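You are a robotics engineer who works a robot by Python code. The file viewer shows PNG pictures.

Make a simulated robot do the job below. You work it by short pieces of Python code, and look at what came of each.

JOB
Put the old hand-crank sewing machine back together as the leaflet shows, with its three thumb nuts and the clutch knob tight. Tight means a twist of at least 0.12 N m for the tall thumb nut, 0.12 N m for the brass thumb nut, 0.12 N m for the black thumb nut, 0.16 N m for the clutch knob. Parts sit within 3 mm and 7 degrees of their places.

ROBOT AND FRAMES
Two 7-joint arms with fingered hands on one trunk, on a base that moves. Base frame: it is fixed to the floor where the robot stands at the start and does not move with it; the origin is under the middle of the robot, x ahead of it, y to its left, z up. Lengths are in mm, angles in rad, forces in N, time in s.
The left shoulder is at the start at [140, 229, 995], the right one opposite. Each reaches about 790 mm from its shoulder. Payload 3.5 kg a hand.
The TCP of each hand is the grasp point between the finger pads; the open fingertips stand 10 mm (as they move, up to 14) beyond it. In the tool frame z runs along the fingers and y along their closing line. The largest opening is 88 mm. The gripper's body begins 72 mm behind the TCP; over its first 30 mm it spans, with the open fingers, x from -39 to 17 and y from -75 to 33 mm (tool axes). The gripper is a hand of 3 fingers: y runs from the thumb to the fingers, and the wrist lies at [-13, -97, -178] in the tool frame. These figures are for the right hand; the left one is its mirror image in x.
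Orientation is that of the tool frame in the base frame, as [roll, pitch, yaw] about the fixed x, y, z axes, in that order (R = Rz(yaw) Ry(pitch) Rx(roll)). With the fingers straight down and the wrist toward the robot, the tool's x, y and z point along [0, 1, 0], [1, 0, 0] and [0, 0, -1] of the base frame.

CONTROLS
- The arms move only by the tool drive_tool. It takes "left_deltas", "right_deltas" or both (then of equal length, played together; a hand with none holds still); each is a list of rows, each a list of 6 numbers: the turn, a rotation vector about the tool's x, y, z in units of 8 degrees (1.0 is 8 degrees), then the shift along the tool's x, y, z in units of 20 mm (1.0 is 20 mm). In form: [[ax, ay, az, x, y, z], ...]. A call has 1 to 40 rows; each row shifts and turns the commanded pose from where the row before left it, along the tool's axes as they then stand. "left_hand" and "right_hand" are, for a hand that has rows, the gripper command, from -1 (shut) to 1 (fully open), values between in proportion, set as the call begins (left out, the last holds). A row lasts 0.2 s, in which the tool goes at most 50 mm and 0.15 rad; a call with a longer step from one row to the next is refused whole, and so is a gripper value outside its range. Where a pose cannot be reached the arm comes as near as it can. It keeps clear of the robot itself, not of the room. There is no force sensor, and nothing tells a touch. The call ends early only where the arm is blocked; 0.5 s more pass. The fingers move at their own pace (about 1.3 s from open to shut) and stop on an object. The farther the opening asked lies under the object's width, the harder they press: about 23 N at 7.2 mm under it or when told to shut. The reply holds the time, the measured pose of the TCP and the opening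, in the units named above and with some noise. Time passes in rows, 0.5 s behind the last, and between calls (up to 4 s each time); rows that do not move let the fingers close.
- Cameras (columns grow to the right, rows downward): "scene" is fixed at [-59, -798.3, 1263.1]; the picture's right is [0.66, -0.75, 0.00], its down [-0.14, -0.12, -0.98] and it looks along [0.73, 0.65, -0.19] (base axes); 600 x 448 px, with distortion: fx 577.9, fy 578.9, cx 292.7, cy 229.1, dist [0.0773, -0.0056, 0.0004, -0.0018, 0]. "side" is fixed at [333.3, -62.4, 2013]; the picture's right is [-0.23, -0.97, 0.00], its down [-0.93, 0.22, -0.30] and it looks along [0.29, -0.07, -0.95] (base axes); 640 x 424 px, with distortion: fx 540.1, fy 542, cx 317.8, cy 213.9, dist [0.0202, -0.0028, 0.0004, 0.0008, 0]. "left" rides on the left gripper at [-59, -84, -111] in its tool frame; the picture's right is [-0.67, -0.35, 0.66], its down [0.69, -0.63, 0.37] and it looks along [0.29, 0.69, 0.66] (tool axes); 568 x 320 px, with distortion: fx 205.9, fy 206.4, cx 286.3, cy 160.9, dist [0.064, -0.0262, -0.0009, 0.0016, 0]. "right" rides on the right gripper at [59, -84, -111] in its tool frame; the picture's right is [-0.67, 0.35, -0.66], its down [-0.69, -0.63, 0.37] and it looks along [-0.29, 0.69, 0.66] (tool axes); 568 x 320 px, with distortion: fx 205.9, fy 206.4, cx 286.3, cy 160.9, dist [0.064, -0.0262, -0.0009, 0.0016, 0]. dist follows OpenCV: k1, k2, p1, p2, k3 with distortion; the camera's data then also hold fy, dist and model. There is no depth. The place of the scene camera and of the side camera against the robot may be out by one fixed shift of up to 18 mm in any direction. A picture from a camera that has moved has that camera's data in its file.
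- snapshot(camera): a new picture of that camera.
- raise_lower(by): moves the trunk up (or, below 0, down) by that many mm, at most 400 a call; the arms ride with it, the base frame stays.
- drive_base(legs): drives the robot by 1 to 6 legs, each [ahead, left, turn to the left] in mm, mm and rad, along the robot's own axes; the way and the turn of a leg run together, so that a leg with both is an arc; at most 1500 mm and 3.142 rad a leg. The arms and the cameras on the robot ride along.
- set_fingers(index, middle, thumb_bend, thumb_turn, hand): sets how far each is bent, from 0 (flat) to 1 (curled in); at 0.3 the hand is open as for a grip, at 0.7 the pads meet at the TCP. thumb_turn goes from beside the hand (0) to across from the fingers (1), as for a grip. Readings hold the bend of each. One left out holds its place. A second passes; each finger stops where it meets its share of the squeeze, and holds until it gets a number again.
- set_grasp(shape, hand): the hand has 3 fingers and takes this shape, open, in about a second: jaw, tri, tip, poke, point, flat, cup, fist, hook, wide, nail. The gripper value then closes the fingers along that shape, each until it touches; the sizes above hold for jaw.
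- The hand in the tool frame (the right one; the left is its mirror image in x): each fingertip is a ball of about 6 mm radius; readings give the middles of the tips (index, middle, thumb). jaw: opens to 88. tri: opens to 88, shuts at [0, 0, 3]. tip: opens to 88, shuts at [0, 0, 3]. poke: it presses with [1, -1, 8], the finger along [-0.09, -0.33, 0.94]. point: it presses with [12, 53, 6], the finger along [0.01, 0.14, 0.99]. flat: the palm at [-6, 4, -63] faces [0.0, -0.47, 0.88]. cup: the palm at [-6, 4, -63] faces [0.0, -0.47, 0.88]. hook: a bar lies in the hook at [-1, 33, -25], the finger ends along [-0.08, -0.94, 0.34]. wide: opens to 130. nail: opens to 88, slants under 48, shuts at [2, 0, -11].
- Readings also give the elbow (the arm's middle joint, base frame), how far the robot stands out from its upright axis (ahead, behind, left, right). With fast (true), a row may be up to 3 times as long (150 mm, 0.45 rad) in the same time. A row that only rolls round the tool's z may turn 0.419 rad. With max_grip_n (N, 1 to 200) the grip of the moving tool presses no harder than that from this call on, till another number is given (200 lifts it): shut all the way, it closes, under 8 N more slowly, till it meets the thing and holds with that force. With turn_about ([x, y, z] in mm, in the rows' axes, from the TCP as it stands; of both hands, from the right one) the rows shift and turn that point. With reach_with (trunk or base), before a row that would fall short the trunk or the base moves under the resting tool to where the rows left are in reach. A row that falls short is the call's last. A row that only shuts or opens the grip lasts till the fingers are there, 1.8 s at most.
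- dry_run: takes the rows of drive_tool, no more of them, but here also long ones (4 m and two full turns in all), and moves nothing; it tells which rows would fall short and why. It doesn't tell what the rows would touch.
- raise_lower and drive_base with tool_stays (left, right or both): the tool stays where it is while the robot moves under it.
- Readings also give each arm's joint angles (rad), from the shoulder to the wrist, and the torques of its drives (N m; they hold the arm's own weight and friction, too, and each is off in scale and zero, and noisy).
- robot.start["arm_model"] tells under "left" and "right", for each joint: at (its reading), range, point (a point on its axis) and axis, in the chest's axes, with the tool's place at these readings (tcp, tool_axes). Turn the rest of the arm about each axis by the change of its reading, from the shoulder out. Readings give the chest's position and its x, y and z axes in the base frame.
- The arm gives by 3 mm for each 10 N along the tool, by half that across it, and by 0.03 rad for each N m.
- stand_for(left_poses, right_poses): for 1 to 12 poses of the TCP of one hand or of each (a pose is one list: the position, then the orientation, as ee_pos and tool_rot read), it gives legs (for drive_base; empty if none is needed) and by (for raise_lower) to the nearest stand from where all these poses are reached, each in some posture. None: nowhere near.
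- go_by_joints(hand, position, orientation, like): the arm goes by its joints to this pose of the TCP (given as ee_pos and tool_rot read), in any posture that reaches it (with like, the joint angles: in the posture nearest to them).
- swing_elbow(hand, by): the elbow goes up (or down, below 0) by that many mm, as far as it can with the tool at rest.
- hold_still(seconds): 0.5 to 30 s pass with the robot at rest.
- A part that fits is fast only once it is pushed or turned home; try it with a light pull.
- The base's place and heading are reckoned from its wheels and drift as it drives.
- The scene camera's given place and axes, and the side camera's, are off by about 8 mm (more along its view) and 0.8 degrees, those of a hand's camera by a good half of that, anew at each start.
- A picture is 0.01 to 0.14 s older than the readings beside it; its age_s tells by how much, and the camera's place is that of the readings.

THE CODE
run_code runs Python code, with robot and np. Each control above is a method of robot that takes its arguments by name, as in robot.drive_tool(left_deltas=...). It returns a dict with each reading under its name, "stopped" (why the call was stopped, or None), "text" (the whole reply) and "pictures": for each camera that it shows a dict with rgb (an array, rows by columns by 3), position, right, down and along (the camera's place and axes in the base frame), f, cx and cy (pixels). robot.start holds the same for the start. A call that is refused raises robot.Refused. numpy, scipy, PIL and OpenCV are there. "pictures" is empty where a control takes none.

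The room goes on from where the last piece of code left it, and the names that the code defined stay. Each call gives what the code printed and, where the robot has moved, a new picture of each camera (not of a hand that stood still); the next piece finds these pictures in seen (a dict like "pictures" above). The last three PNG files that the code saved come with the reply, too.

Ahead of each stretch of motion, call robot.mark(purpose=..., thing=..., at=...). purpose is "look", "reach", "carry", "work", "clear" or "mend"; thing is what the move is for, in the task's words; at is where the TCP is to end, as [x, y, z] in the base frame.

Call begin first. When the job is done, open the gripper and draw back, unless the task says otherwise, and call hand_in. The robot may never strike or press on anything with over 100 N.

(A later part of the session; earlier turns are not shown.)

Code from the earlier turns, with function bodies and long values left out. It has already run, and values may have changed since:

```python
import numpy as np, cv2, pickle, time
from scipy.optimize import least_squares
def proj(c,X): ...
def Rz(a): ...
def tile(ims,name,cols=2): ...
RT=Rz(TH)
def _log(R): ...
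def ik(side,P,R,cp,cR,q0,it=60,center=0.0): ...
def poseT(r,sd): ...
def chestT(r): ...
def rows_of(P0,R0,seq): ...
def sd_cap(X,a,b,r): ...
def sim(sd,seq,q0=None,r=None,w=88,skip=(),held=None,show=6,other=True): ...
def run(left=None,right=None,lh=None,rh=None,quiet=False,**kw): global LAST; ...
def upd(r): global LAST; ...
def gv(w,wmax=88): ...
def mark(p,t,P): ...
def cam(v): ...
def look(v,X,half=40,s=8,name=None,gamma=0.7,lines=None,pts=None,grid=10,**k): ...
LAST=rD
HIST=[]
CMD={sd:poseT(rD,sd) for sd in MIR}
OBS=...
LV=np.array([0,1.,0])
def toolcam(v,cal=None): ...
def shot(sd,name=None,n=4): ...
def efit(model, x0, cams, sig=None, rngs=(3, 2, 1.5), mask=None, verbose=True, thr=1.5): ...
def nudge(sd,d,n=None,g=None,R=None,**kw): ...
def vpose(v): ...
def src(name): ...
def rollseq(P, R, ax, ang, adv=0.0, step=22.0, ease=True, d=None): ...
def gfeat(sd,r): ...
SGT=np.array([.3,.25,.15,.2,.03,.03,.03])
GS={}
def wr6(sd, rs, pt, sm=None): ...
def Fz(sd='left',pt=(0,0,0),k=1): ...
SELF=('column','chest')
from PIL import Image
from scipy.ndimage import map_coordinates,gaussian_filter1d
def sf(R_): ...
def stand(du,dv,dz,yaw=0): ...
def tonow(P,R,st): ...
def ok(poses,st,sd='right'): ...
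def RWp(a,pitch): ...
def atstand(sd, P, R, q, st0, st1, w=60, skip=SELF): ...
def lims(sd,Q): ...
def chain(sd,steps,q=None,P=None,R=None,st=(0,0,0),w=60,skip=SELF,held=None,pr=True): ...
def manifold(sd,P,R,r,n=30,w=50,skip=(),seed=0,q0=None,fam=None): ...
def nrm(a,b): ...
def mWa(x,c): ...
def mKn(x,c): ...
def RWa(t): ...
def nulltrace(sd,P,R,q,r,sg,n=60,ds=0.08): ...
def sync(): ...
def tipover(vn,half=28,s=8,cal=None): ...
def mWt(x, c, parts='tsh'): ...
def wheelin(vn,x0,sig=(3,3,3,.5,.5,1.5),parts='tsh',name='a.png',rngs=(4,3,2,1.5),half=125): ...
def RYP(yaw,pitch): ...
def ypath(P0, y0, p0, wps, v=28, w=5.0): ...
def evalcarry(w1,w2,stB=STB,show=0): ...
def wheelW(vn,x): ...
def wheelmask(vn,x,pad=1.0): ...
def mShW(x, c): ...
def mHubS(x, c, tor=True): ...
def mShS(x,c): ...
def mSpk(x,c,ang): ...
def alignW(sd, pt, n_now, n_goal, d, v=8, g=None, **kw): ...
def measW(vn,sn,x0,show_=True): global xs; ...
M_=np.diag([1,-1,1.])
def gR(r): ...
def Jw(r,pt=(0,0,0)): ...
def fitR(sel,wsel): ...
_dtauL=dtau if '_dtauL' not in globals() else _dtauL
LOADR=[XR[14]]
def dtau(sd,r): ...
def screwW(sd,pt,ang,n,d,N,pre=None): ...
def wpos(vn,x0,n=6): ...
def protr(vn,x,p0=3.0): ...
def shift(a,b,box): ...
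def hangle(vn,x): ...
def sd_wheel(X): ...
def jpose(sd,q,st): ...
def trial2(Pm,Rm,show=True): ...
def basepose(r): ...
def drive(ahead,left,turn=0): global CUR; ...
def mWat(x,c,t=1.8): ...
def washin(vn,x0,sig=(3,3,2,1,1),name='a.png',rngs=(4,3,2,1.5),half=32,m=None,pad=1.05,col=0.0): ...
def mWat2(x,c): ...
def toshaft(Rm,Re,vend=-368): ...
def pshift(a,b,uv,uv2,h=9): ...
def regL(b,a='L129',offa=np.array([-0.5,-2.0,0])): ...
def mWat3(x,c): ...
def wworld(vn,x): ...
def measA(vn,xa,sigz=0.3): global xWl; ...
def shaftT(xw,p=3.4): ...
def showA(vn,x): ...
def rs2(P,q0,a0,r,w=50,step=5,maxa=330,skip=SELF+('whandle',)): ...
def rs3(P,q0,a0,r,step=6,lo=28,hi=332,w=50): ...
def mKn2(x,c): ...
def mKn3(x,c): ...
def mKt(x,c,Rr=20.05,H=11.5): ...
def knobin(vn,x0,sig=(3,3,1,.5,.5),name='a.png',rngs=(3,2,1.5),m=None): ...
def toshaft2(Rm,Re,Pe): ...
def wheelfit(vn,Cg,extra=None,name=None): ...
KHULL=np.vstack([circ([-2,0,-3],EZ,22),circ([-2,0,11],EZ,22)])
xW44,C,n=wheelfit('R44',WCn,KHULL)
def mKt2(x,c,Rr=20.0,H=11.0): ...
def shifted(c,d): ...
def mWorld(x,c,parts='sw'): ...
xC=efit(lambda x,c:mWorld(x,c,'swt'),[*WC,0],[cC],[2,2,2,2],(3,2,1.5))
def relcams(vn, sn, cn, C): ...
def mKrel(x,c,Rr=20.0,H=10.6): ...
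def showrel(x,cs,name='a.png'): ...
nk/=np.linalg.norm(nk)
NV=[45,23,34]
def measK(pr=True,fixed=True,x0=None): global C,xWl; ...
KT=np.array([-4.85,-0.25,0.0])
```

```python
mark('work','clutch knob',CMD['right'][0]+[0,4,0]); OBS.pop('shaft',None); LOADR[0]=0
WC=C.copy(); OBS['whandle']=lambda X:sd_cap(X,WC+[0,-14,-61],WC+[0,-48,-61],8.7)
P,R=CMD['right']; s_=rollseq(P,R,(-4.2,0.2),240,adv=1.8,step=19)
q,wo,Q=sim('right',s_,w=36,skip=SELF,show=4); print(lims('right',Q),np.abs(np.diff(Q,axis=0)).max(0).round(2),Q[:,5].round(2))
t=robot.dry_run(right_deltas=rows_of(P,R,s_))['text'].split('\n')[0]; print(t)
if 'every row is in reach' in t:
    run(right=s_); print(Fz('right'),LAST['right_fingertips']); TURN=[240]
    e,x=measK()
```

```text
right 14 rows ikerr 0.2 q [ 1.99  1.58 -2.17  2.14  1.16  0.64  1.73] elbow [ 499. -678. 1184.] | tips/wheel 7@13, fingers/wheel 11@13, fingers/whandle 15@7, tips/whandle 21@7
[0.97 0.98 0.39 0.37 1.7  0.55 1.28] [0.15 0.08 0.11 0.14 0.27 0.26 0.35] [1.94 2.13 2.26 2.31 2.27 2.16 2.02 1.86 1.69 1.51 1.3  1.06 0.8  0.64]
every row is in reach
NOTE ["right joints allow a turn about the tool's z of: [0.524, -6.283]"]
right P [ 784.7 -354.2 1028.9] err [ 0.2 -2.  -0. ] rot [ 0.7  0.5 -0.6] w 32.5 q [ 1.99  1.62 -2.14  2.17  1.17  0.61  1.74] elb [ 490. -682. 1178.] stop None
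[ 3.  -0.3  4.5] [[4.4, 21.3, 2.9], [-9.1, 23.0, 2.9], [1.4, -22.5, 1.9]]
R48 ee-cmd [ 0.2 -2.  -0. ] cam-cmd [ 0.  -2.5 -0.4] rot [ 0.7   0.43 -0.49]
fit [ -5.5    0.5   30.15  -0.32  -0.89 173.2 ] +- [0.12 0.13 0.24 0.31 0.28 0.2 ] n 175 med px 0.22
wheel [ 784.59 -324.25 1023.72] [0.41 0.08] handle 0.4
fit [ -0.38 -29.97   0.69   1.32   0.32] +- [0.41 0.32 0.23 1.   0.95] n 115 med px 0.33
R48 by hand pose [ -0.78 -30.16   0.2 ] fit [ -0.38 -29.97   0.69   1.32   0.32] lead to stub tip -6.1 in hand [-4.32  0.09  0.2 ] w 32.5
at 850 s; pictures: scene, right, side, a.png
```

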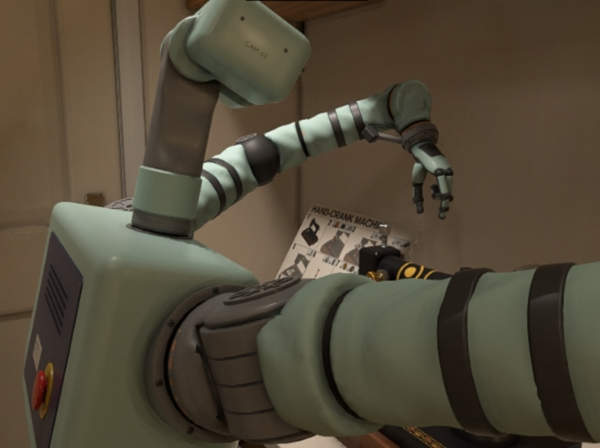

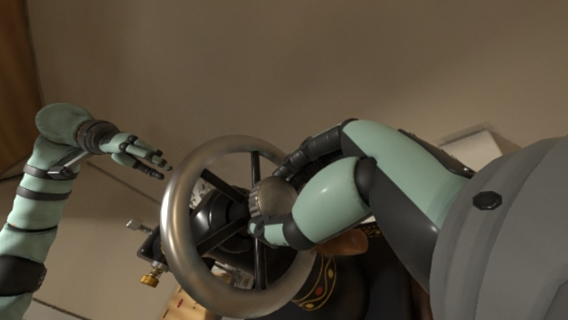

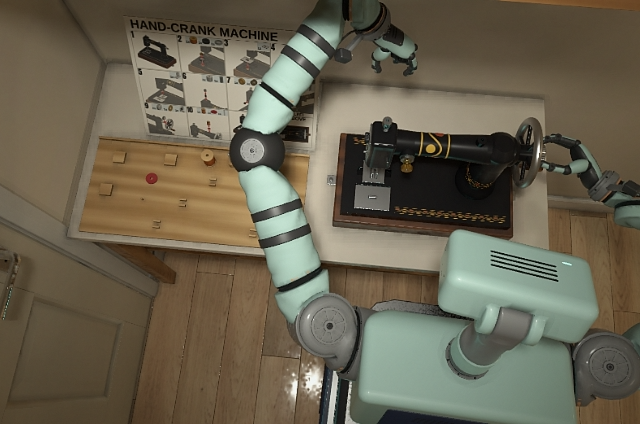

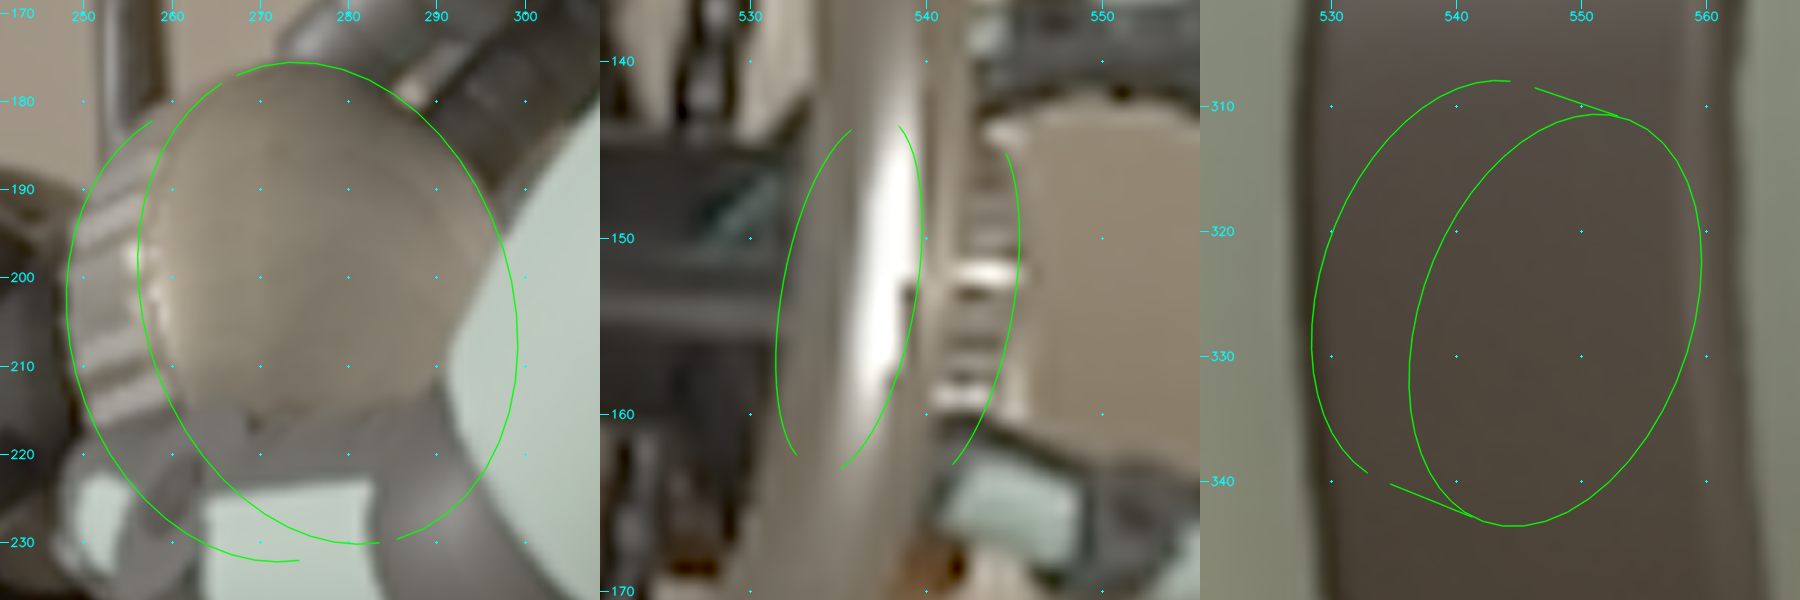

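```python
P,R=CMD['right']; AXC=P+R@np.array([-4.2,0.2,0.0]); print(AXC)
KP=np.array([-2.0,0.3,0.0])
def cmdK(a,dv=0,d=(0,0,0)):
    R=Rf36@Rz(a-36); return AXC+[0,dv,0]+np.array(d,float)-R@KP,R
Rf36=R@Rz(-240); ACUR=[276]
def seqK(a0,a1,dv0,dv1,step=21,d0=(0,0,0),d1=(0,0,0)):
    n=max(1,int(np.ceil(abs(a1-a0)/step+(0.8 if abs(a1-a0)>2*step else 0)))); st=np.ones(n)
    if n>=4: st[0]=0.6; st[-1]=0.6
    s=np.cumsum(st)/st.sum(); return [cmdK(a0+(a1-a0)*t,dv0+(dv1-dv0)*t,np.array(d0)*(1-t)+np.array(d1)*t) for t in s]
DV=[0.0]; DL=[np.zeros(3)]
def backK(a1=36,dv=None):
    dv=DV[0] if dv is None else dv
    s_=[CMD['right'],cmdK(ACUR[0],DV[0],DL[0])]+seqK(ACUR[0],a1,DV[0],dv,step=22.5,d0=DL[0],d1=DL[0])
    t=robot.dry_run(right_deltas=rows_of(*CMD['right'],s_))['text'].split('\n')[0]
    if 'every row is in reach' not in t: print(t); return
    r=run(right=s_,rh=gv(55),max_grip_n=60); ACUR[0]=a1; DV[0]=dv; return r
backK(36,2.0); print(Fz('right')); KT=np.array([-2,0.3,-2.0])
x0=np.r_[0,-30.1,0,0,0]; e,x=measK(x0=x0); print(xWl)
```

```text
[ 784.25 -352.22 1024.73]
NOTE ["right joints allow a turn about the tool's z of: [4.712, -2.443]"]
right P [ 785.8 -350.9 1024.1] err [-0.2 -0.7  0.3] rot [ 0.1 -0.3 -0.2] w 54.9 q [ 1.37  1.26 -0.98  1.55 -1.07  1.8  -1.28] elb [ 571. -651. 1091.] stop None
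[-0.1 -1.2  0.2]
R49 ee-cmd [-0.2 -0.7  0.3] cam-cmd [-0.5 -2.7  1.1] rot [ 0.04 -0.23 -0.17]
fit [-2.19  0.67 28.55 -0.11  0.77 53.65] +- [0.12 0.13 0.26 0.35 0.29 0.2 ] n 164 med px 0.20
wheel [ 783.48 -323.33 1025.4 ] [ 0.43 -0.2 ] handle 0.6
fit [  0.22 -29.95   0.47  -0.44  -1.19] +- [0.18 0.18 0.2  0.77 0.77] n 190 med px 0.31
R49 by hand pose [  0.44 -30.55   0.01] fit [  0.22 -29.95   0.47  -0.44  -1.19] lead to stub tip -5.7 in hand [-2.45  0.06 -1.4 ] w 54.9
[-2.19  0.67 28.55 -0.11  0.77 53.65]
at 854 s; pictures: scene, right, side, a.png
```

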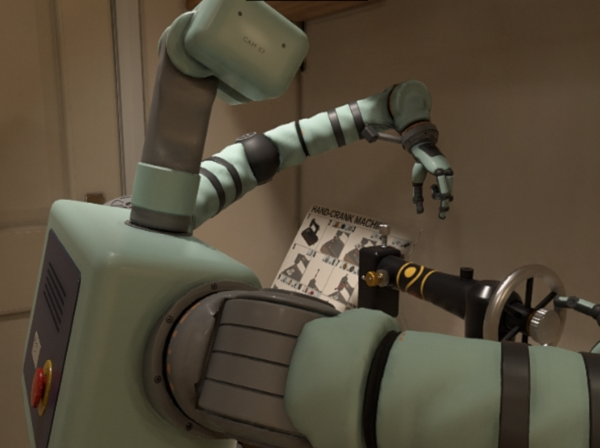

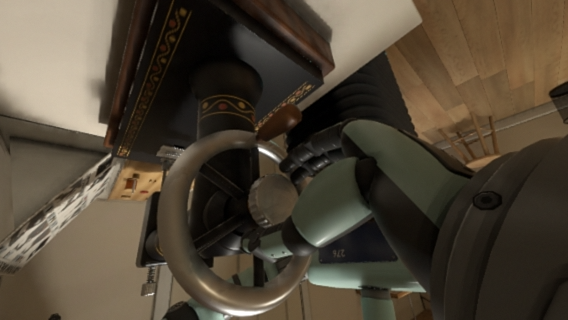

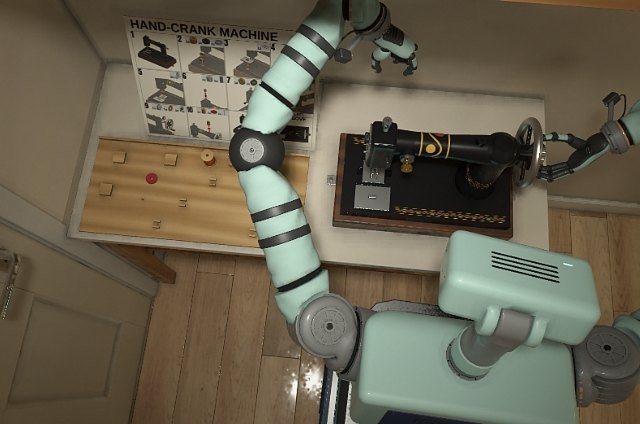

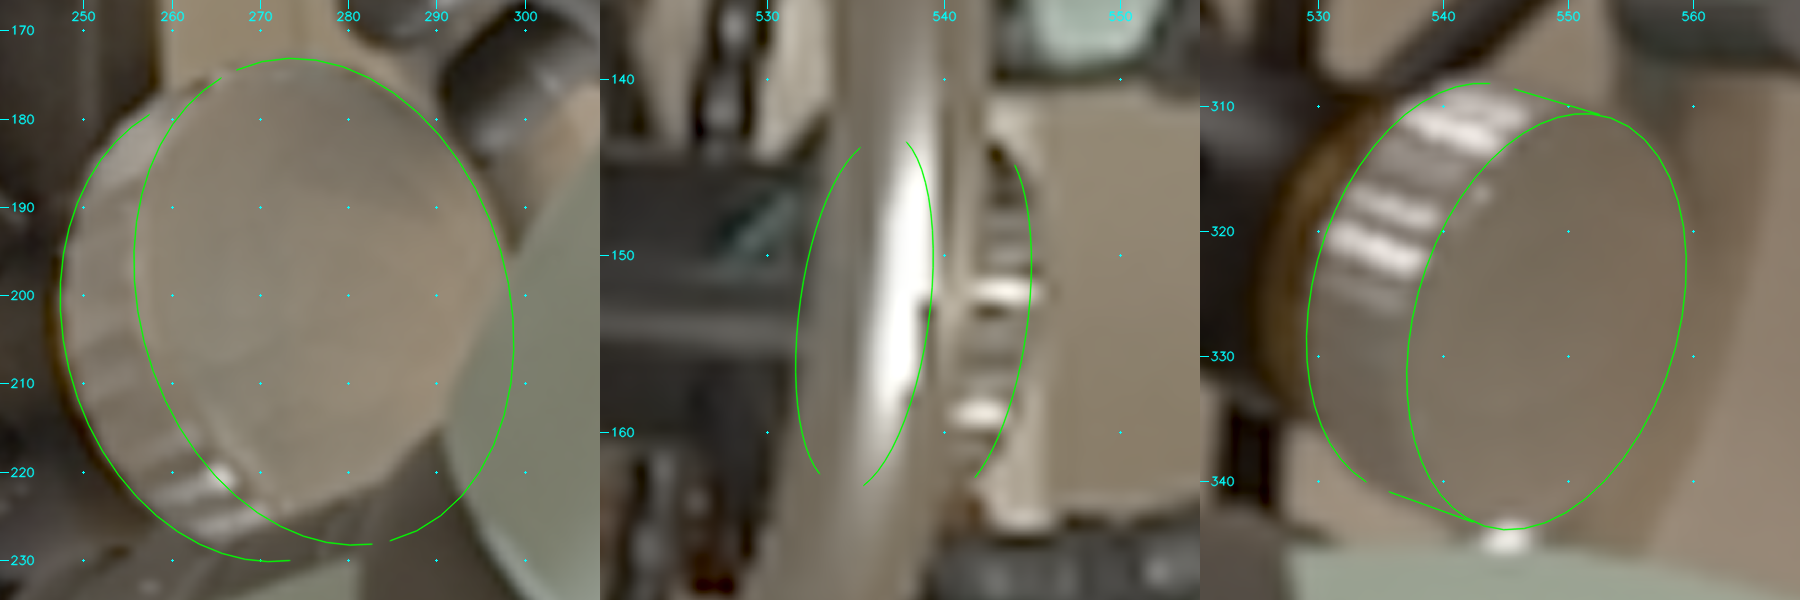

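```python
def tqK(k=1):
    rs=[LAST]+[upd(robot.hold_still(seconds=0.5)) for i in range(k-1)]
    w,sg,_=wr6('right',rs,KP+[0,0,3],[.08,.08,10]); return (poseT(LAST,'right')[1]@w[:3]).round(1),round(float(w[5]),3),round(float(sg[5]),3)
def fwdK(a1,close=True,grip=10,step=21,adv=None):
    a0=ACUR[0]; adv=(a1-a0)/360 if adv is None else adv
    if close: run(right=[CMD['right']]*2,rh=-1,max_grip_n=grip,quiet=True); w0=LAST['right_width']
    s_=seqK(a0,a1,DV[0],DV[0]+adv,step=step,d0=DL[0],d1=DL[0])
    t=robot.dry_run(right_deltas=rows_of(*CMD['right'],s_))['text'].split('\n')[0]
    if 'every row is in reach' not in t: print(t); return
    r=run(right=s_); ACUR[0]=a1; DV[0]+=adv; TURN.append(a1-a0); print('  w0',w0 if close else '',tqK(),LAST['right_fingertips'],'sum',sum(TURN)); return r
def axK(x0):
    cn='C%d'%NV[2]; NV[2]+=1; shot('scene',cn,n=10); c=shifted(cam(cn),-xC[:3]); c['k']='c'; f=c['f32']; m=(f[...,1]>f[...,0]+4).astype(np.uint8); c['mask']=cv2.dilate(m,np.ones((5,5),np.uint8))
    x=efit(mKrel,[0.1,x0,0.3,0,-0.5],[c],(.01,2,.01,.01,.01),(2,1.5,1.2),verbose=False); print(cn,'knob at %.2f'%x[1]); return x[1]
import io,contextlib
def quiet(f,*a,**k):
    b=io.StringIO()
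    with contextlib.redirect_stdout(b): r=f(*a,**k)
    print('\n'.join(l for l in b.getvalue().split('\n') if l and not l.startswith('NOTE ["right joints') and not l.startswith('NOTE ["left joints'))); return r
pos=axK(-30)
for i in range(2):
    r=quiet(fwdK,276)
    if not r or r['stopped'] or LAST['right_width']<28: break
    quiet(backK,36); pos=axK(pos+0.65)
```

```text
C39 knob at -29.75
right P [ 784.3 -351.2 1026. ] err [ 0.1 -1.6 -0.8] rot [ 0.6 -0.1 -0.3] w 33.9 q [ 1.92  1.61 -2.08  2.16  1.18  0.61  1.71] elb [ 491. -684. 1177.] stop None
  w0 34.0 (array([ 2.7,  1.6, -0.5]), -0.143, 0.057) [[4.1, 23.0, 3.3], [-9.9, 22.8, 3.2], [-0.8, -24.1, 1.6]] sum 480
right P [ 784.4 -350.4 1023.9] err [-1.6 -0.9  0.1] rot [ 0.2 -0.5 -0.2] w 54.1 q [ 1.37  1.26 -0.97  1.57 -1.07  1.79 -1.26] elb [ 570. -657. 1088.] stop None
C40 knob at -28.82
right P [ 787.1 -349.3 1027.6] err [ 2.9 -0.4  0.8] rot [ 0.5 -0.3 -0.6] w 33.1 q [ 1.88  1.62 -2.03  2.18  1.2   0.59  1.7 ] elb [ 492. -684. 1172.] stop None
  w0 33.8 (array([ 7.1,  0.3, -0.6]), 0.047, 0.056) [[5.3, 21.9, 2.8], [-8.7, 22.4, 2.8], [0.5, -25.3, 2.4]] sum 720
right P [ 785.4 -350.1 1024.4] err [-0.7 -1.2  0.6] rot [ 0.2 -0.8 -0.1] w 55.9 q [ 1.37  1.26 -0.98  1.57 -1.07  1.78 -1.26] elb [ 569. -655. 1088.] stop None
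C41 knob at -27.94
at 871 s; pictures: scene, right, side
```

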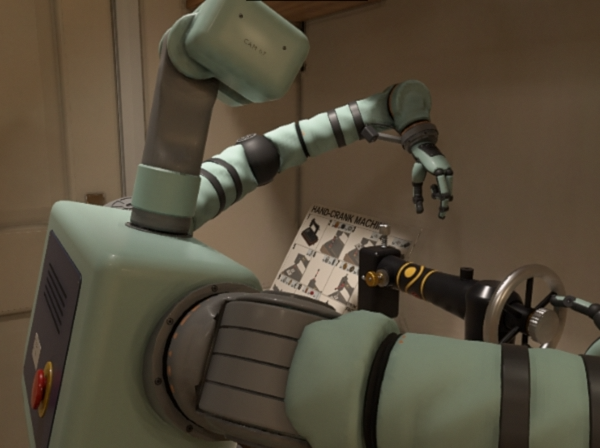

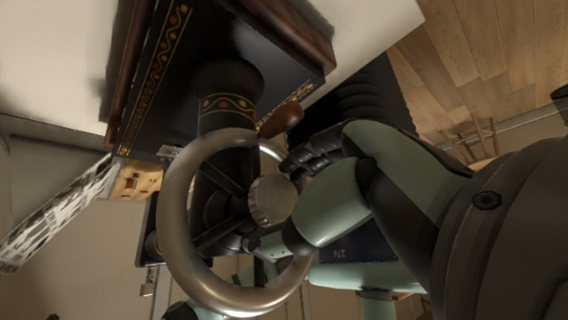

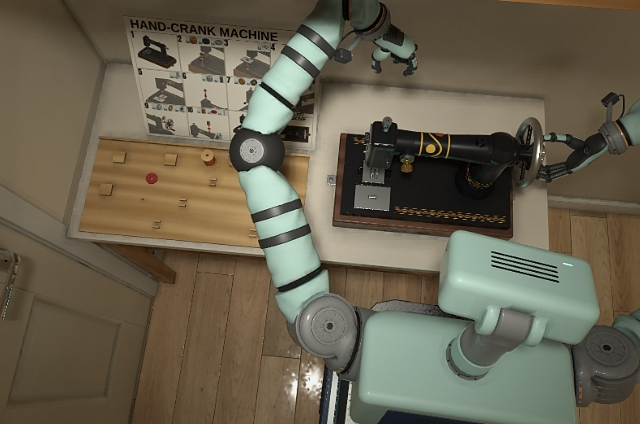

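```python
def featR(r):
    cp,cR=chestT(r); f=dict(r); f['chest axes']=(RT@(M_@cR@M_)).T; f['left_joint angles']=r['right_joint angles']; F=gfeat('left',f); A=np.zeros((7,21))
    for j in range(7): A[j,3*j:]=F[j][:-1]
    return A
def freeR(t):
    return not(753<t<781 or 793.9<t<796.5 or 810<t<814.5 or 845.5<t<850.5)
def refitR(extra=lambda h:True):
    H=[h for i,h in enumerate(HIST) if (i%12==0 or h['clock']>738) and freeR(h['clock']) and extra(h) and not(h['clock']>846 and h['right_width']<45)]
    H+=[h for h in HIST if 755<h['clock']<773.5]
    A=np.array([featR(h) for h in H]); T=np.array([h['right_joint torques'] for h in H]); ld=lambda t:1.0*(755<t<773.5)+0.16*(830<t<846)
    Z=np.array([Jw(h,(0,0,5.5))[2]*ld(h['clock']) for h in H]); g0=GS['left'][:21]
    f=lambda x:np.r_[((x[:7]*(A@(g0+x[15:])+Z*x[14])+x[7:14]-T)/SGT).ravel(),(x[:7]-1)/0.035,x[7:14]/(3*SGT),x[15:]/np.repeat([.2,.2,.1,.1,.04,.03,.03],3)]
    s=least_squares(f,np.r_[np.ones(7),np.zeros(7),7.,np.zeros(21)],loss='soft_l1'); x=s.x; E=x[:7]*(A@(g0+x[15:])+Z*x[14])+x[7:14]-T
    print(len(H),x[:15].round(2),'rms',np.sqrt((E**2).mean(0)).round(3)); return x
XR=refitR()
def dtau(sd,r):
    if sd=='left': return _dtauL(sd,r)
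    return (np.array(r['right_joint torques'])-XR[7:14])/XR[:7]-featR(r)@(GS['left'][:21]+XR[15:])-Jw(r,(0,0,5.5))[2]*LOADR[0]
for h in HIST[-10:]:
    w,sg,_=wr6('right',[h],KP+[0,0,3],[.08,.08,10]); print(h['clock'],h['right_width'],(poseT(h,'right')[1]@w[:3]).round(1),w[3:].round(3),sg[5].round(3))
r=LAST; cp,cR=chestT(r)
for a_ in (36,96,156,216,276):
    q=ik('right',*cmdK(a_,DV[0]),cp,cR,q if a_>36 else r['right_joint angles'],40)[0]; f=dict(r); f['right_joint angles']=q; print(a_,wr6('right',[f],KP+[0,0,3],[.08,.08,10])[1][5].round(3),(Jw(f)[3:].T@LV).round(2))
```

```text
76 [ 1.09  0.74  1.    1.02  1.16  0.74  1.03  0.26  0.56  0.8  -0.33 -0.06  0.11 -0.17  7.3 ] rms [0.36 0.29 0.21 0.2  0.04 0.04 0.04]
845.2 32.2 [-0.1 -0.1 -1.4] [-0.04 -0.03 -0.02] 0.047
846.2 32.5 [-0.6 -1.5 -0.5] [ 0.    0.06 -0.09] 0.047
849.6 32.5 [ 2.4 -0.7  5.2] [ 0.04 -0.1   0.07] 0.057
853.9 54.9 [-0.2 -1.2  0.1] [ 0.07 -0.05  0.01] 0.047
855.4 34.0 [-1.3 -0.4 -0.7] [-0.01 -0.01  0.02] 0.047
858.4 33.9 [ 2.5  1.6 -0.4] [ 0.03  0.07 -0.14] 0.057
862.7 54.1 [0.4 0.5 0.1] [-0.01  0.02 -0.07] 0.047
864.3 33.8 [-1.4 -0.7 -2.2] [-0.   -0.01  0.04] 0.047
867.3 33.1 [ 7.1  0.5 -0.5] [ 0.07 -0.07  0.06] 0.056
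871.3 55.9 [-0.2 -0.5  0.3] [-0.05 -0.01 -0.01] 0.047
36 0.047 [-0.96 -0.27 -0.83 -0.04  0.52  0.9   0.8 ]
96 0.042 [-0.96 -0.27 -0.73  0.01  0.4   0.79  0.8 ]
156 0.047 [-0.96 -0.27 -0.78  0.18  0.46  0.42  0.79]
216 0.053 [-0.96 -0.28 -0.87  0.35  0.57  0.08  0.8 ]
276 0.057 [-0.96 -0.28 -0.91  0.39  0.61 -0.11  0.8 ]
at 871 s; pictures: none, as the robot has not moved
```

```python
def pieces(A,grip=12,close=True):
    for i,a1 in enumerate(A):
        r=quiet(fwdK,a1,close=(i==0 and close),grip=grip,adv=(a1-ACUR[0])/360*1.35)
        if not r or r['stopped']: return 'stop'
        F,tq_,sg=tqK(); P,R=poseT(LAST,'right'); rot=np.degrees(_log(R@CMD['right'][1].T))[1]
        if tq_<-0.17 or LAST['right_width']<30.5 or np.abs(F).max()>12: return 'seat?'
    return 'free'
DV[0]+=0.5; res=pieces([156,216,266]); print(res)
```

```text
right P [ 781.7 -349.  1025.1] err [-0.8 -1.1  1.5] rot [ 0.3 -0.   0.2] w 33.0 q [ 1.35  1.14 -1.43  1.44 -0.03  1.96 -0.04] elb [ 589. -636. 1054.] stop None
  w0 35.0 (array([ 2.7, -1.3,  2.6]), -0.153, 0.047) [[4.8, 22.5, 2.9], [-9.6, 22.4, 4.4], [-2.0, -25.2, 1.9]] sum 840
right P [ 783.  -348.7 1025. ] err [ 0.5 -1.  -0.7] rot [ 0.7  0.  -0.1] w 32.5 q [ 1.5   1.39 -1.76  1.89  0.75  1.4   0.67] elb [ 546. -672. 1106.] stop None
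  w0  (array([ 6.4, -0.1,  2.1]), -0.017, 0.053) [[5.2, 24.2, 3.2], [-8.6, 23.5, 3.5], [0.3, -22.9, 2.2]] sum 900
right P [ 784.  -349.5 1024.6] err [ 0.2 -2.  -2.1] rot [ 0.6 -0.  -0.3] w 32.5 q [ 1.84  1.59 -2.03  2.16  1.19  0.74  1.46] elb [ 503. -683. 1165.] stop None
  w0  (array([ 4.3,  0.8, -2.5]), -0.152, 0.055) [[5.4, 23.6, 3.4], [-9.0, 23.4, 3.9], [0.7, -24.4, 4.1]] sum 950
free
at 877 s; pictures: scene, right, side
```

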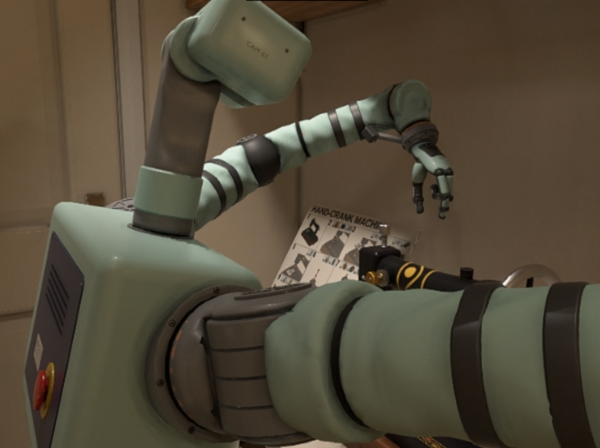

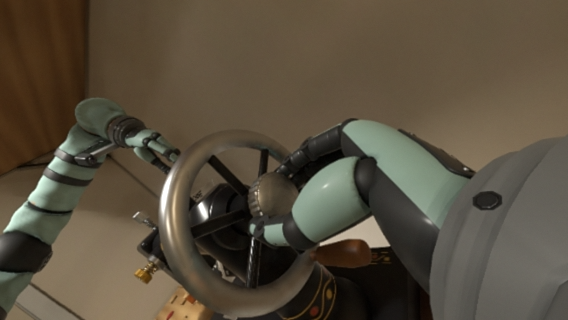

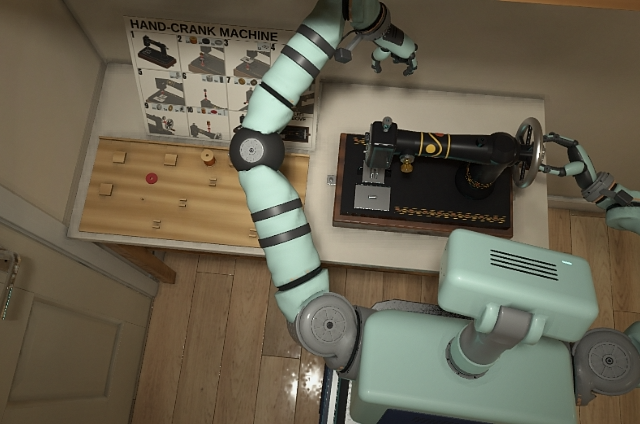

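```python
DL[0]=np.array([0.9,0,0.2]); quiet(backK,36); pos=axK(pos+0.85); KT=np.array([-2,0.3,-2.0]); e,x=measK(x0=np.r_[0,pos,0.3,0,0])
o=[look(k,xC[:3]+[0,-18,0],24,12,gamma=0.55) for k in ('C39','C41','C%d'%(NV[2]-1))]; tile(o,'b.png',3)
```

```text
right P [ 785.7 -348.6 1024.2] err [-1.3 -1.1  0.2] rot [ 0.2 -0.6  0.2] w 56.6 q [ 1.36  1.25 -0.96  1.57 -1.08  1.79 -1.26] elb [ 571. -654. 1088.] stop None
C42 knob at -27.12
R50 ee-cmd [-1.3 -1.1  0.2] cam-cmd [-1.9 -0.9  0.2] rot [ 0.29 -0.61  0.12]
fit [-1.36 -0.02 24.25  0.03  1.06 54.11] +- [0.12 0.13 0.26 0.31 0.31 0.2 ] n 155 med px 0.17
wheel [ 784.1  -324.28 1025.27] [0.46 0.  ] handle 0.5
fit [ -0.05 -27.48   0.21   0.16  -0.01] +- [0.18 0.2  0.23 0.84 0.94] n 199 med px 0.42
R50 by hand pose [ -0.51 -26.26  -0.16] fit [ -0.05 -27.48   0.21   0.16  -0.01] lead to stub tip -10.0 in hand [-1.85 -0.27 -3.22] w 56.6
at 881 s; pictures: scene, right, side, a.png, b.png
```

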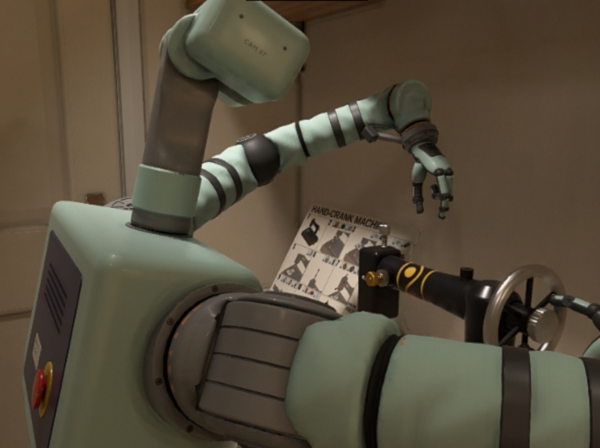

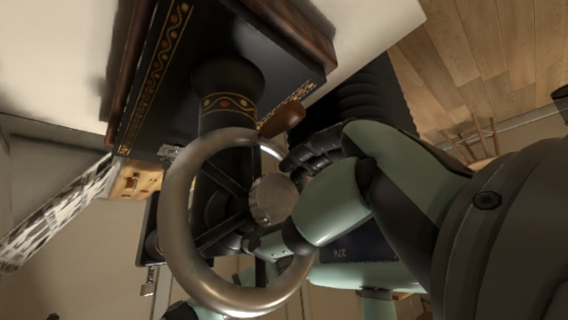

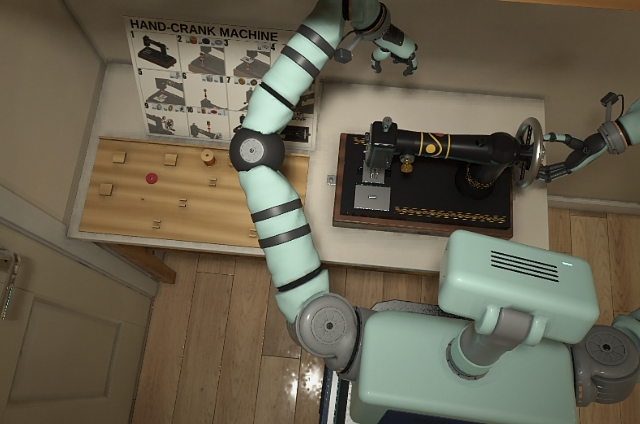

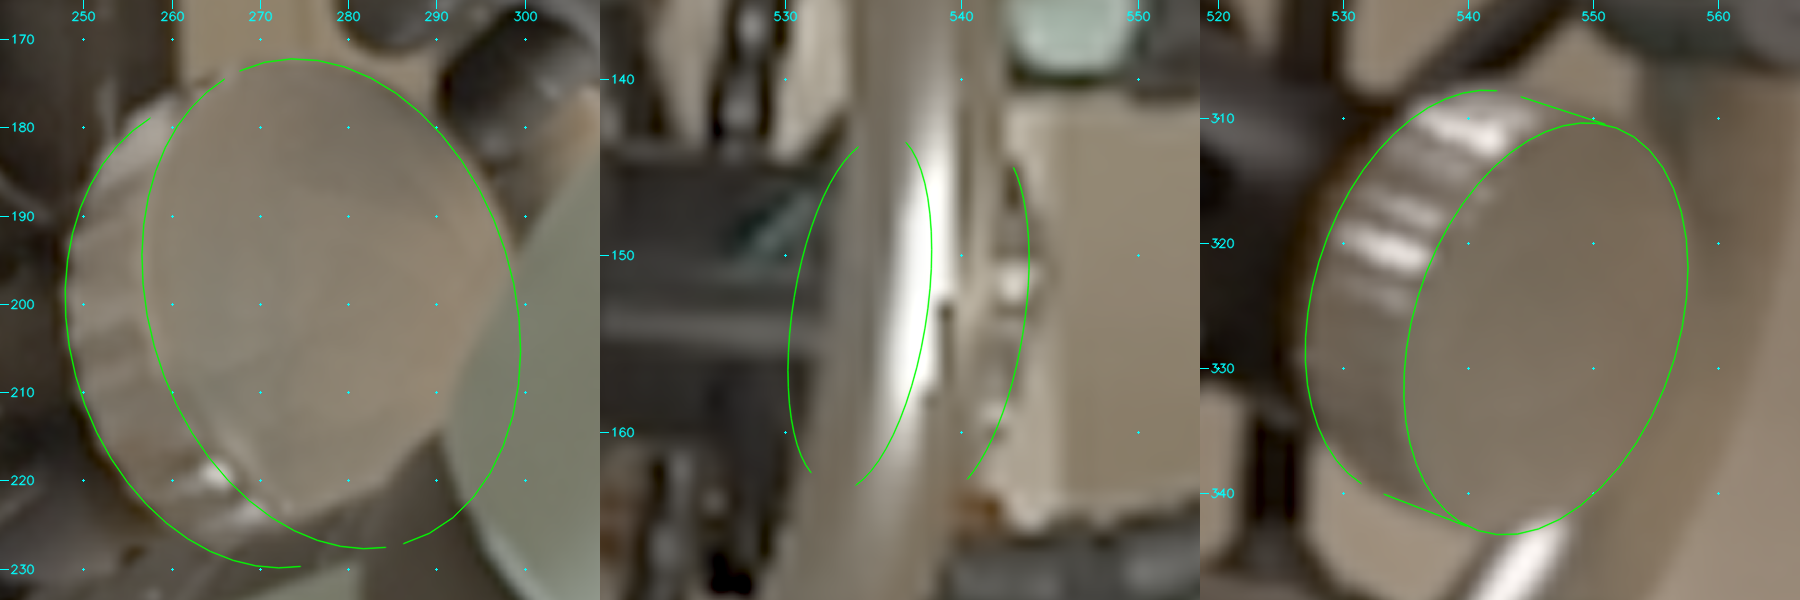

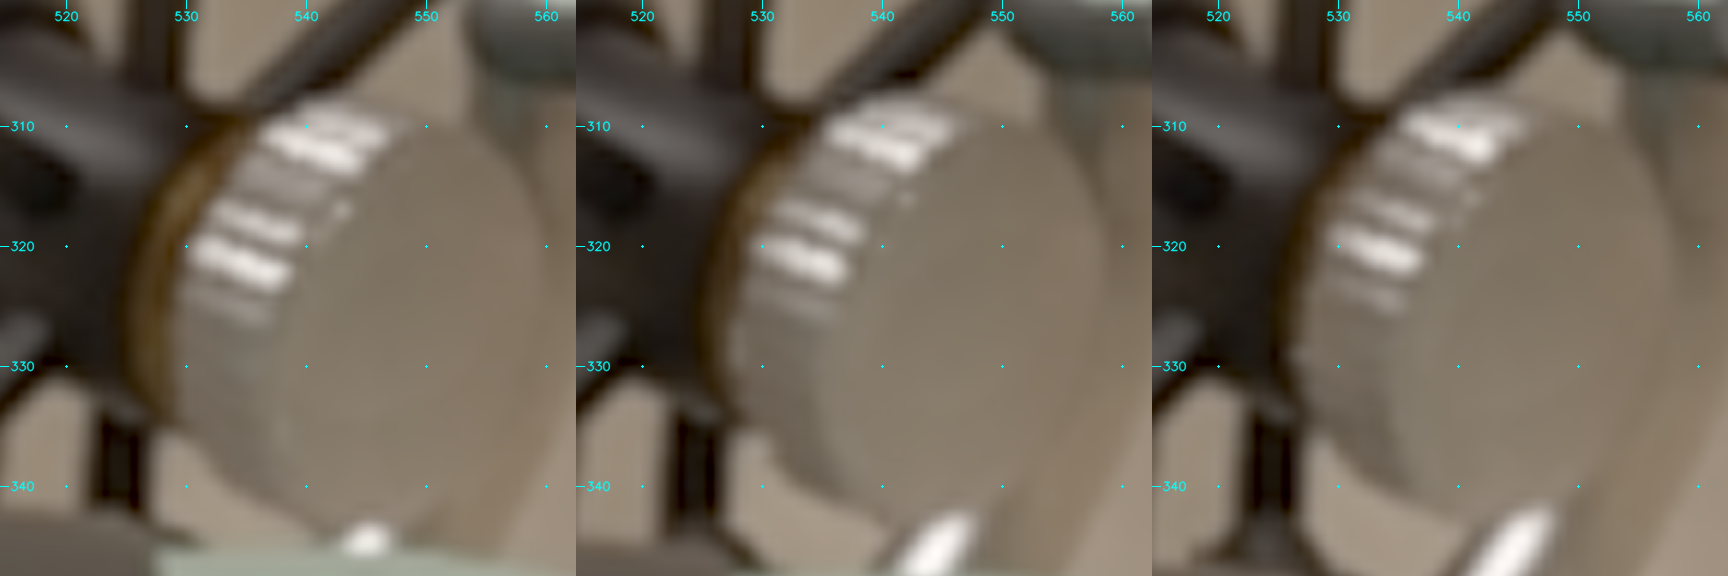

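```python
def drag():
    T=np.array(LAST['right_fingertips']); return round(float((T[0,0]-5+T[1,0]+9)/2-T[2,0]),1)
def pieces(A,grip=12,close=True):
    for i,a1 in enumerate(A):
        r=quiet(fwdK,a1,close=(i==0 and close),grip=grip,adv=(a1-ACUR[0])/360*1.0)
        if not r or r['stopped']: return 'stop'
        F,tq_,sg=tqK(); print('   drag',drag())
        if tq_<-0.18 or LAST['right_width']<30.5 or np.abs(F).max()>11 or drag()>3.2: return 'seat?'
    return 'free'
res=pieces([96,146,196,246]); print(res)
```

```text
right P [ 783.2 -348.1 1023.2] err [-2.  -0.7  0.3] rot [ 0.3 -0.2 -0.1] w 31.7 q [ 1.38  1.07 -1.14  1.27 -0.81  2.24 -0.81] elb [ 607. -618. 1058.] stop None
  w0 33.0 (array([ 0.4, -1. ,  0.8]), -0.036, 0.041) [[4.4, 21.0, 4.2], [-9.3, 22.0, 3.6], [-1.0, -24.8, 2.0]] sum 1010
   drag 0.5
right P [ 781.4 -347.5 1023.7] err [-2.2 -0.3  0.1] rot [ 0.4 -0.3 -0.2] w 32.0 q [ 1.31  1.11 -1.33  1.38 -0.19  2.03 -0.15] elb [ 591. -629. 1045.] stop None
  w0  (array([ 0. , -1.4,  2.7]), -0.137, 0.045) [[4.4, 21.0, 4.2], [-9.3, 22.0, 3.6], [-1.0, -24.8, 2.0]] sum 1060
   drag 0.5
right P [ 781.6 -347.1 1025.3] err [-1.6  0.   0.1] rot [ 0.2 -0.2 -0.1] w 32.1 q [ 1.4   1.3  -1.64  1.73  0.5   1.59  0.44] elb [ 560. -659. 1082.] stop None
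  w0  (array([ 2.5, -1.2,  5.5]), -0.103, 0.051) [[4.6, 22.3, 4.2], [-9.2, 22.6, 3.5], [-0.2, -24.1, 2.8]] sum 1110
   drag -0.1
right P [ 784.1 -348.7 1027.7] err [ 0.1 -1.7  1.1] rot [ 0.5 -0.2 -0.6] w 32.7 q [ 1.62  1.51 -1.87  2.07  1.06  1.02  1.09] elb [ 518. -681. 1138.] stop None
  w0  (array([4.3, 0.1, 3.9]), -0.072, 0.054) [[4.5, 23.5, 4.3], [-9.2, 22.6, 3.5], [1.0, -24.2, 1.8]] sum 1160
   drag -1.3
free
at 888 s; pictures: scene, right, side
```

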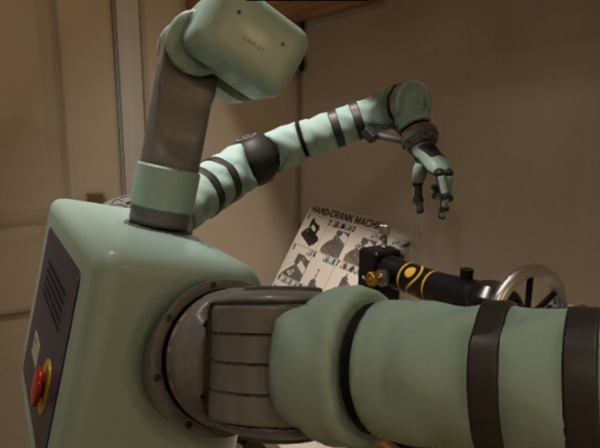

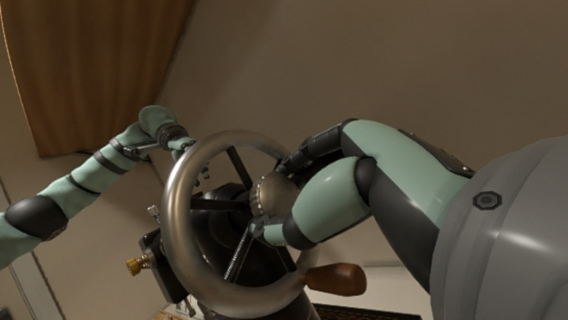

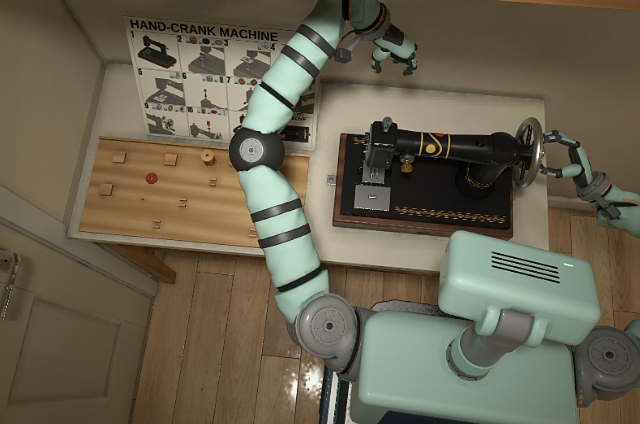

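```python
def knurlK(vn,T=None,z=(2.5,8.0)):
    c=toolcam(vn); T=np.array([-2.0,0,-3.0]) if T is None else T; a0=np.degrees(np.arctan2(c['position'][1]-T[1],c['position'][0]-T[0]))
    A=np.arange(-20,75,0.25)+a0; zs=np.linspace(*z,12); g=c['f32'].mean(2)
    X=T+np.stack([20*np.cos(np.radians(A))[None]+0*zs[:,None],20*np.sin(np.radians(A))[None]+0*zs[:,None],zs[:,None]+0*A[None]],-1)
    U=proj(c,X.reshape(-1,3)); return A,map_coordinates(g,[U[:,1],U[:,0]],order=3).reshape(len(zs),-1)
def showkn(vs,name='b.png',T=None):
    o=[]
    for k in vs:
        A,I=knurlK(k,T,z=(-1,12)); I=np.log(I.clip(3)); I=I-gaussian_filter1d(I,30,axis=1); I=np.clip(128+I*600,0,255).astype(np.uint8); o.append(cv2.resize(I,(1520,120),interpolation=cv2.INTER_CUBIC)); o.append(np.zeros((6,1520),np.uint8))
    im=np.repeat(np.vstack(o)[...,None],3,2).copy()
    for x in range(0,1520,160): cv2.line(im,(x,0),(x,12),(255,255,0),1)
    Image.fromarray(im).save(name)
shot('right','K0',n=12); res=pieces([274],close=False); shot('right','K1',n=12); showkn(['K0','K1']); print(res)
tile([look(toolcam(k),[-2,0,2],36,12,gamma=0.5) for k in('K0','K1')],'a.png')
```

```text
K0 ee-cmd [ 0.1 -1.7  1.1] cam-cmd [-2.  -0.7  0.2] rot [ 0.58  0.01 -0.41]
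right P [ 784.7 -347.8 1026.4] err [-0.3 -0.9 -0.5] rot [ 0.3 -0.2 -0.4] w 32.9 q [ 1.81  1.61 -1.96  2.17  1.21  0.6   1.65] elb [ 493. -686. 1170.] stop None
  w0  (array([3.9, 0.5, 2.7]), 0.007, 0.056) [[4.9, 22.2, 3.3], [-9.2, 22.7, 2.7], [2.2, -24.0, 1.6]] sum 1188
   drag -2.3
K1 ee-cmd [-0.3 -0.9 -0.5] cam-cmd [-1.1 -1.   0.2] rot [ 0.27 -0.23 -0.42]
free
at 889 s; pictures: scene, right, side, b.png, a.png
```

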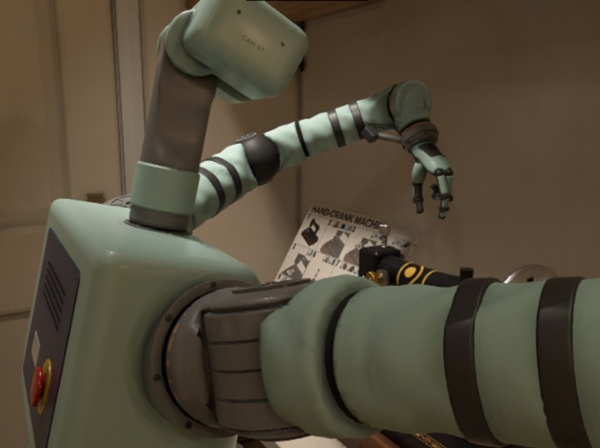

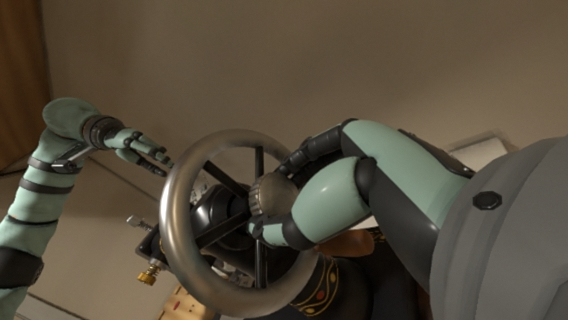

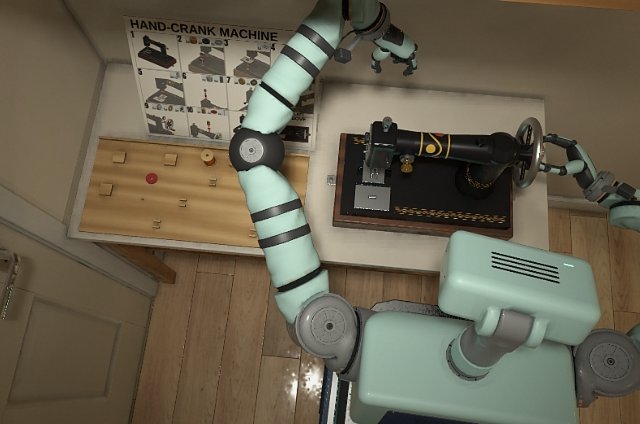

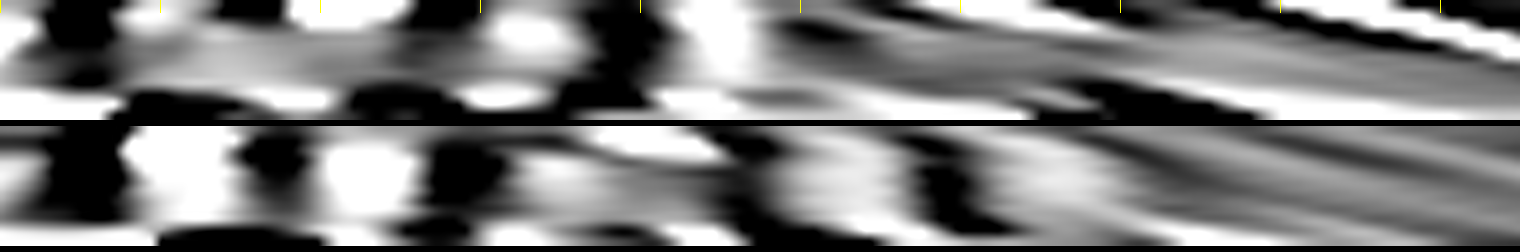

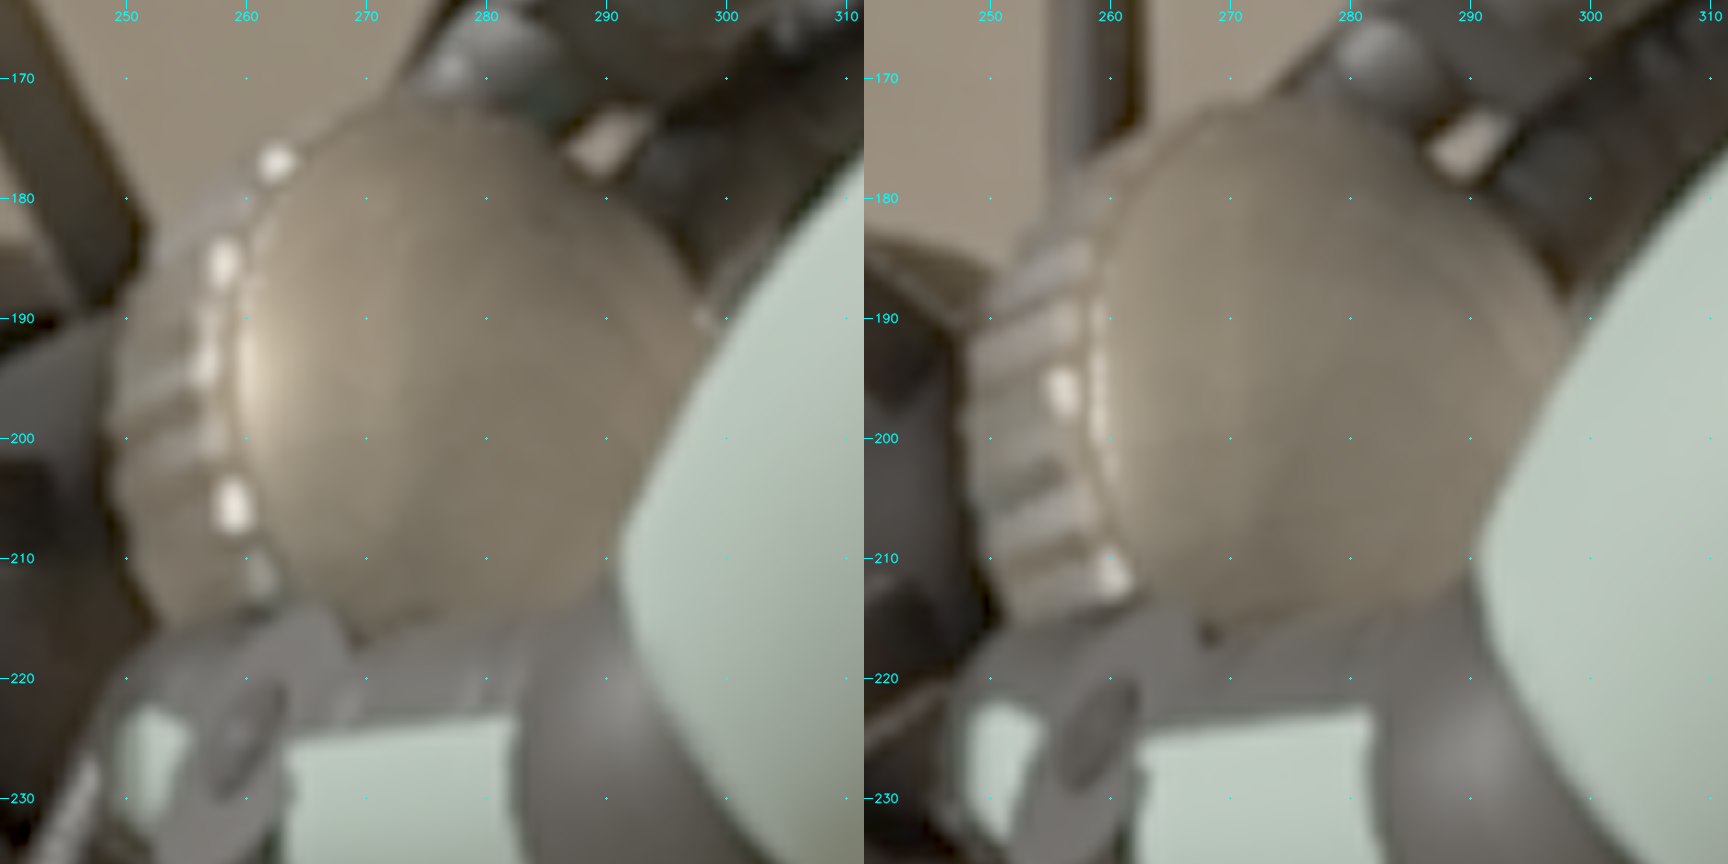

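```python
mark('work','clutch knob',AXC+[0,DV[0],0])
r=quiet(backK,36); print(r['stopped'],LAST['right_width'])
pos=axK(pos+0.85)
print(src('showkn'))
```

```text
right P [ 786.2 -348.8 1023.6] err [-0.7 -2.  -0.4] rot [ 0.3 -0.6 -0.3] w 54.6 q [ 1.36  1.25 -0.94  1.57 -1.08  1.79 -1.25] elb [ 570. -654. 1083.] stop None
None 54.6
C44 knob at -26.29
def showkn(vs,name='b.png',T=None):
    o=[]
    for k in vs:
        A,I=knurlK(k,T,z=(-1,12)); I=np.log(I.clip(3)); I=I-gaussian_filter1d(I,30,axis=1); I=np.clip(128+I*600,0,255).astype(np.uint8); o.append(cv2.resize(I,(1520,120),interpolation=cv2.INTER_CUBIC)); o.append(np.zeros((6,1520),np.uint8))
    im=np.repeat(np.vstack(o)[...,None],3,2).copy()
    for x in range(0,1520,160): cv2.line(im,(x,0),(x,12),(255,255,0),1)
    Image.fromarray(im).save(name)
at 893 s; pictures: scene, right, side
```

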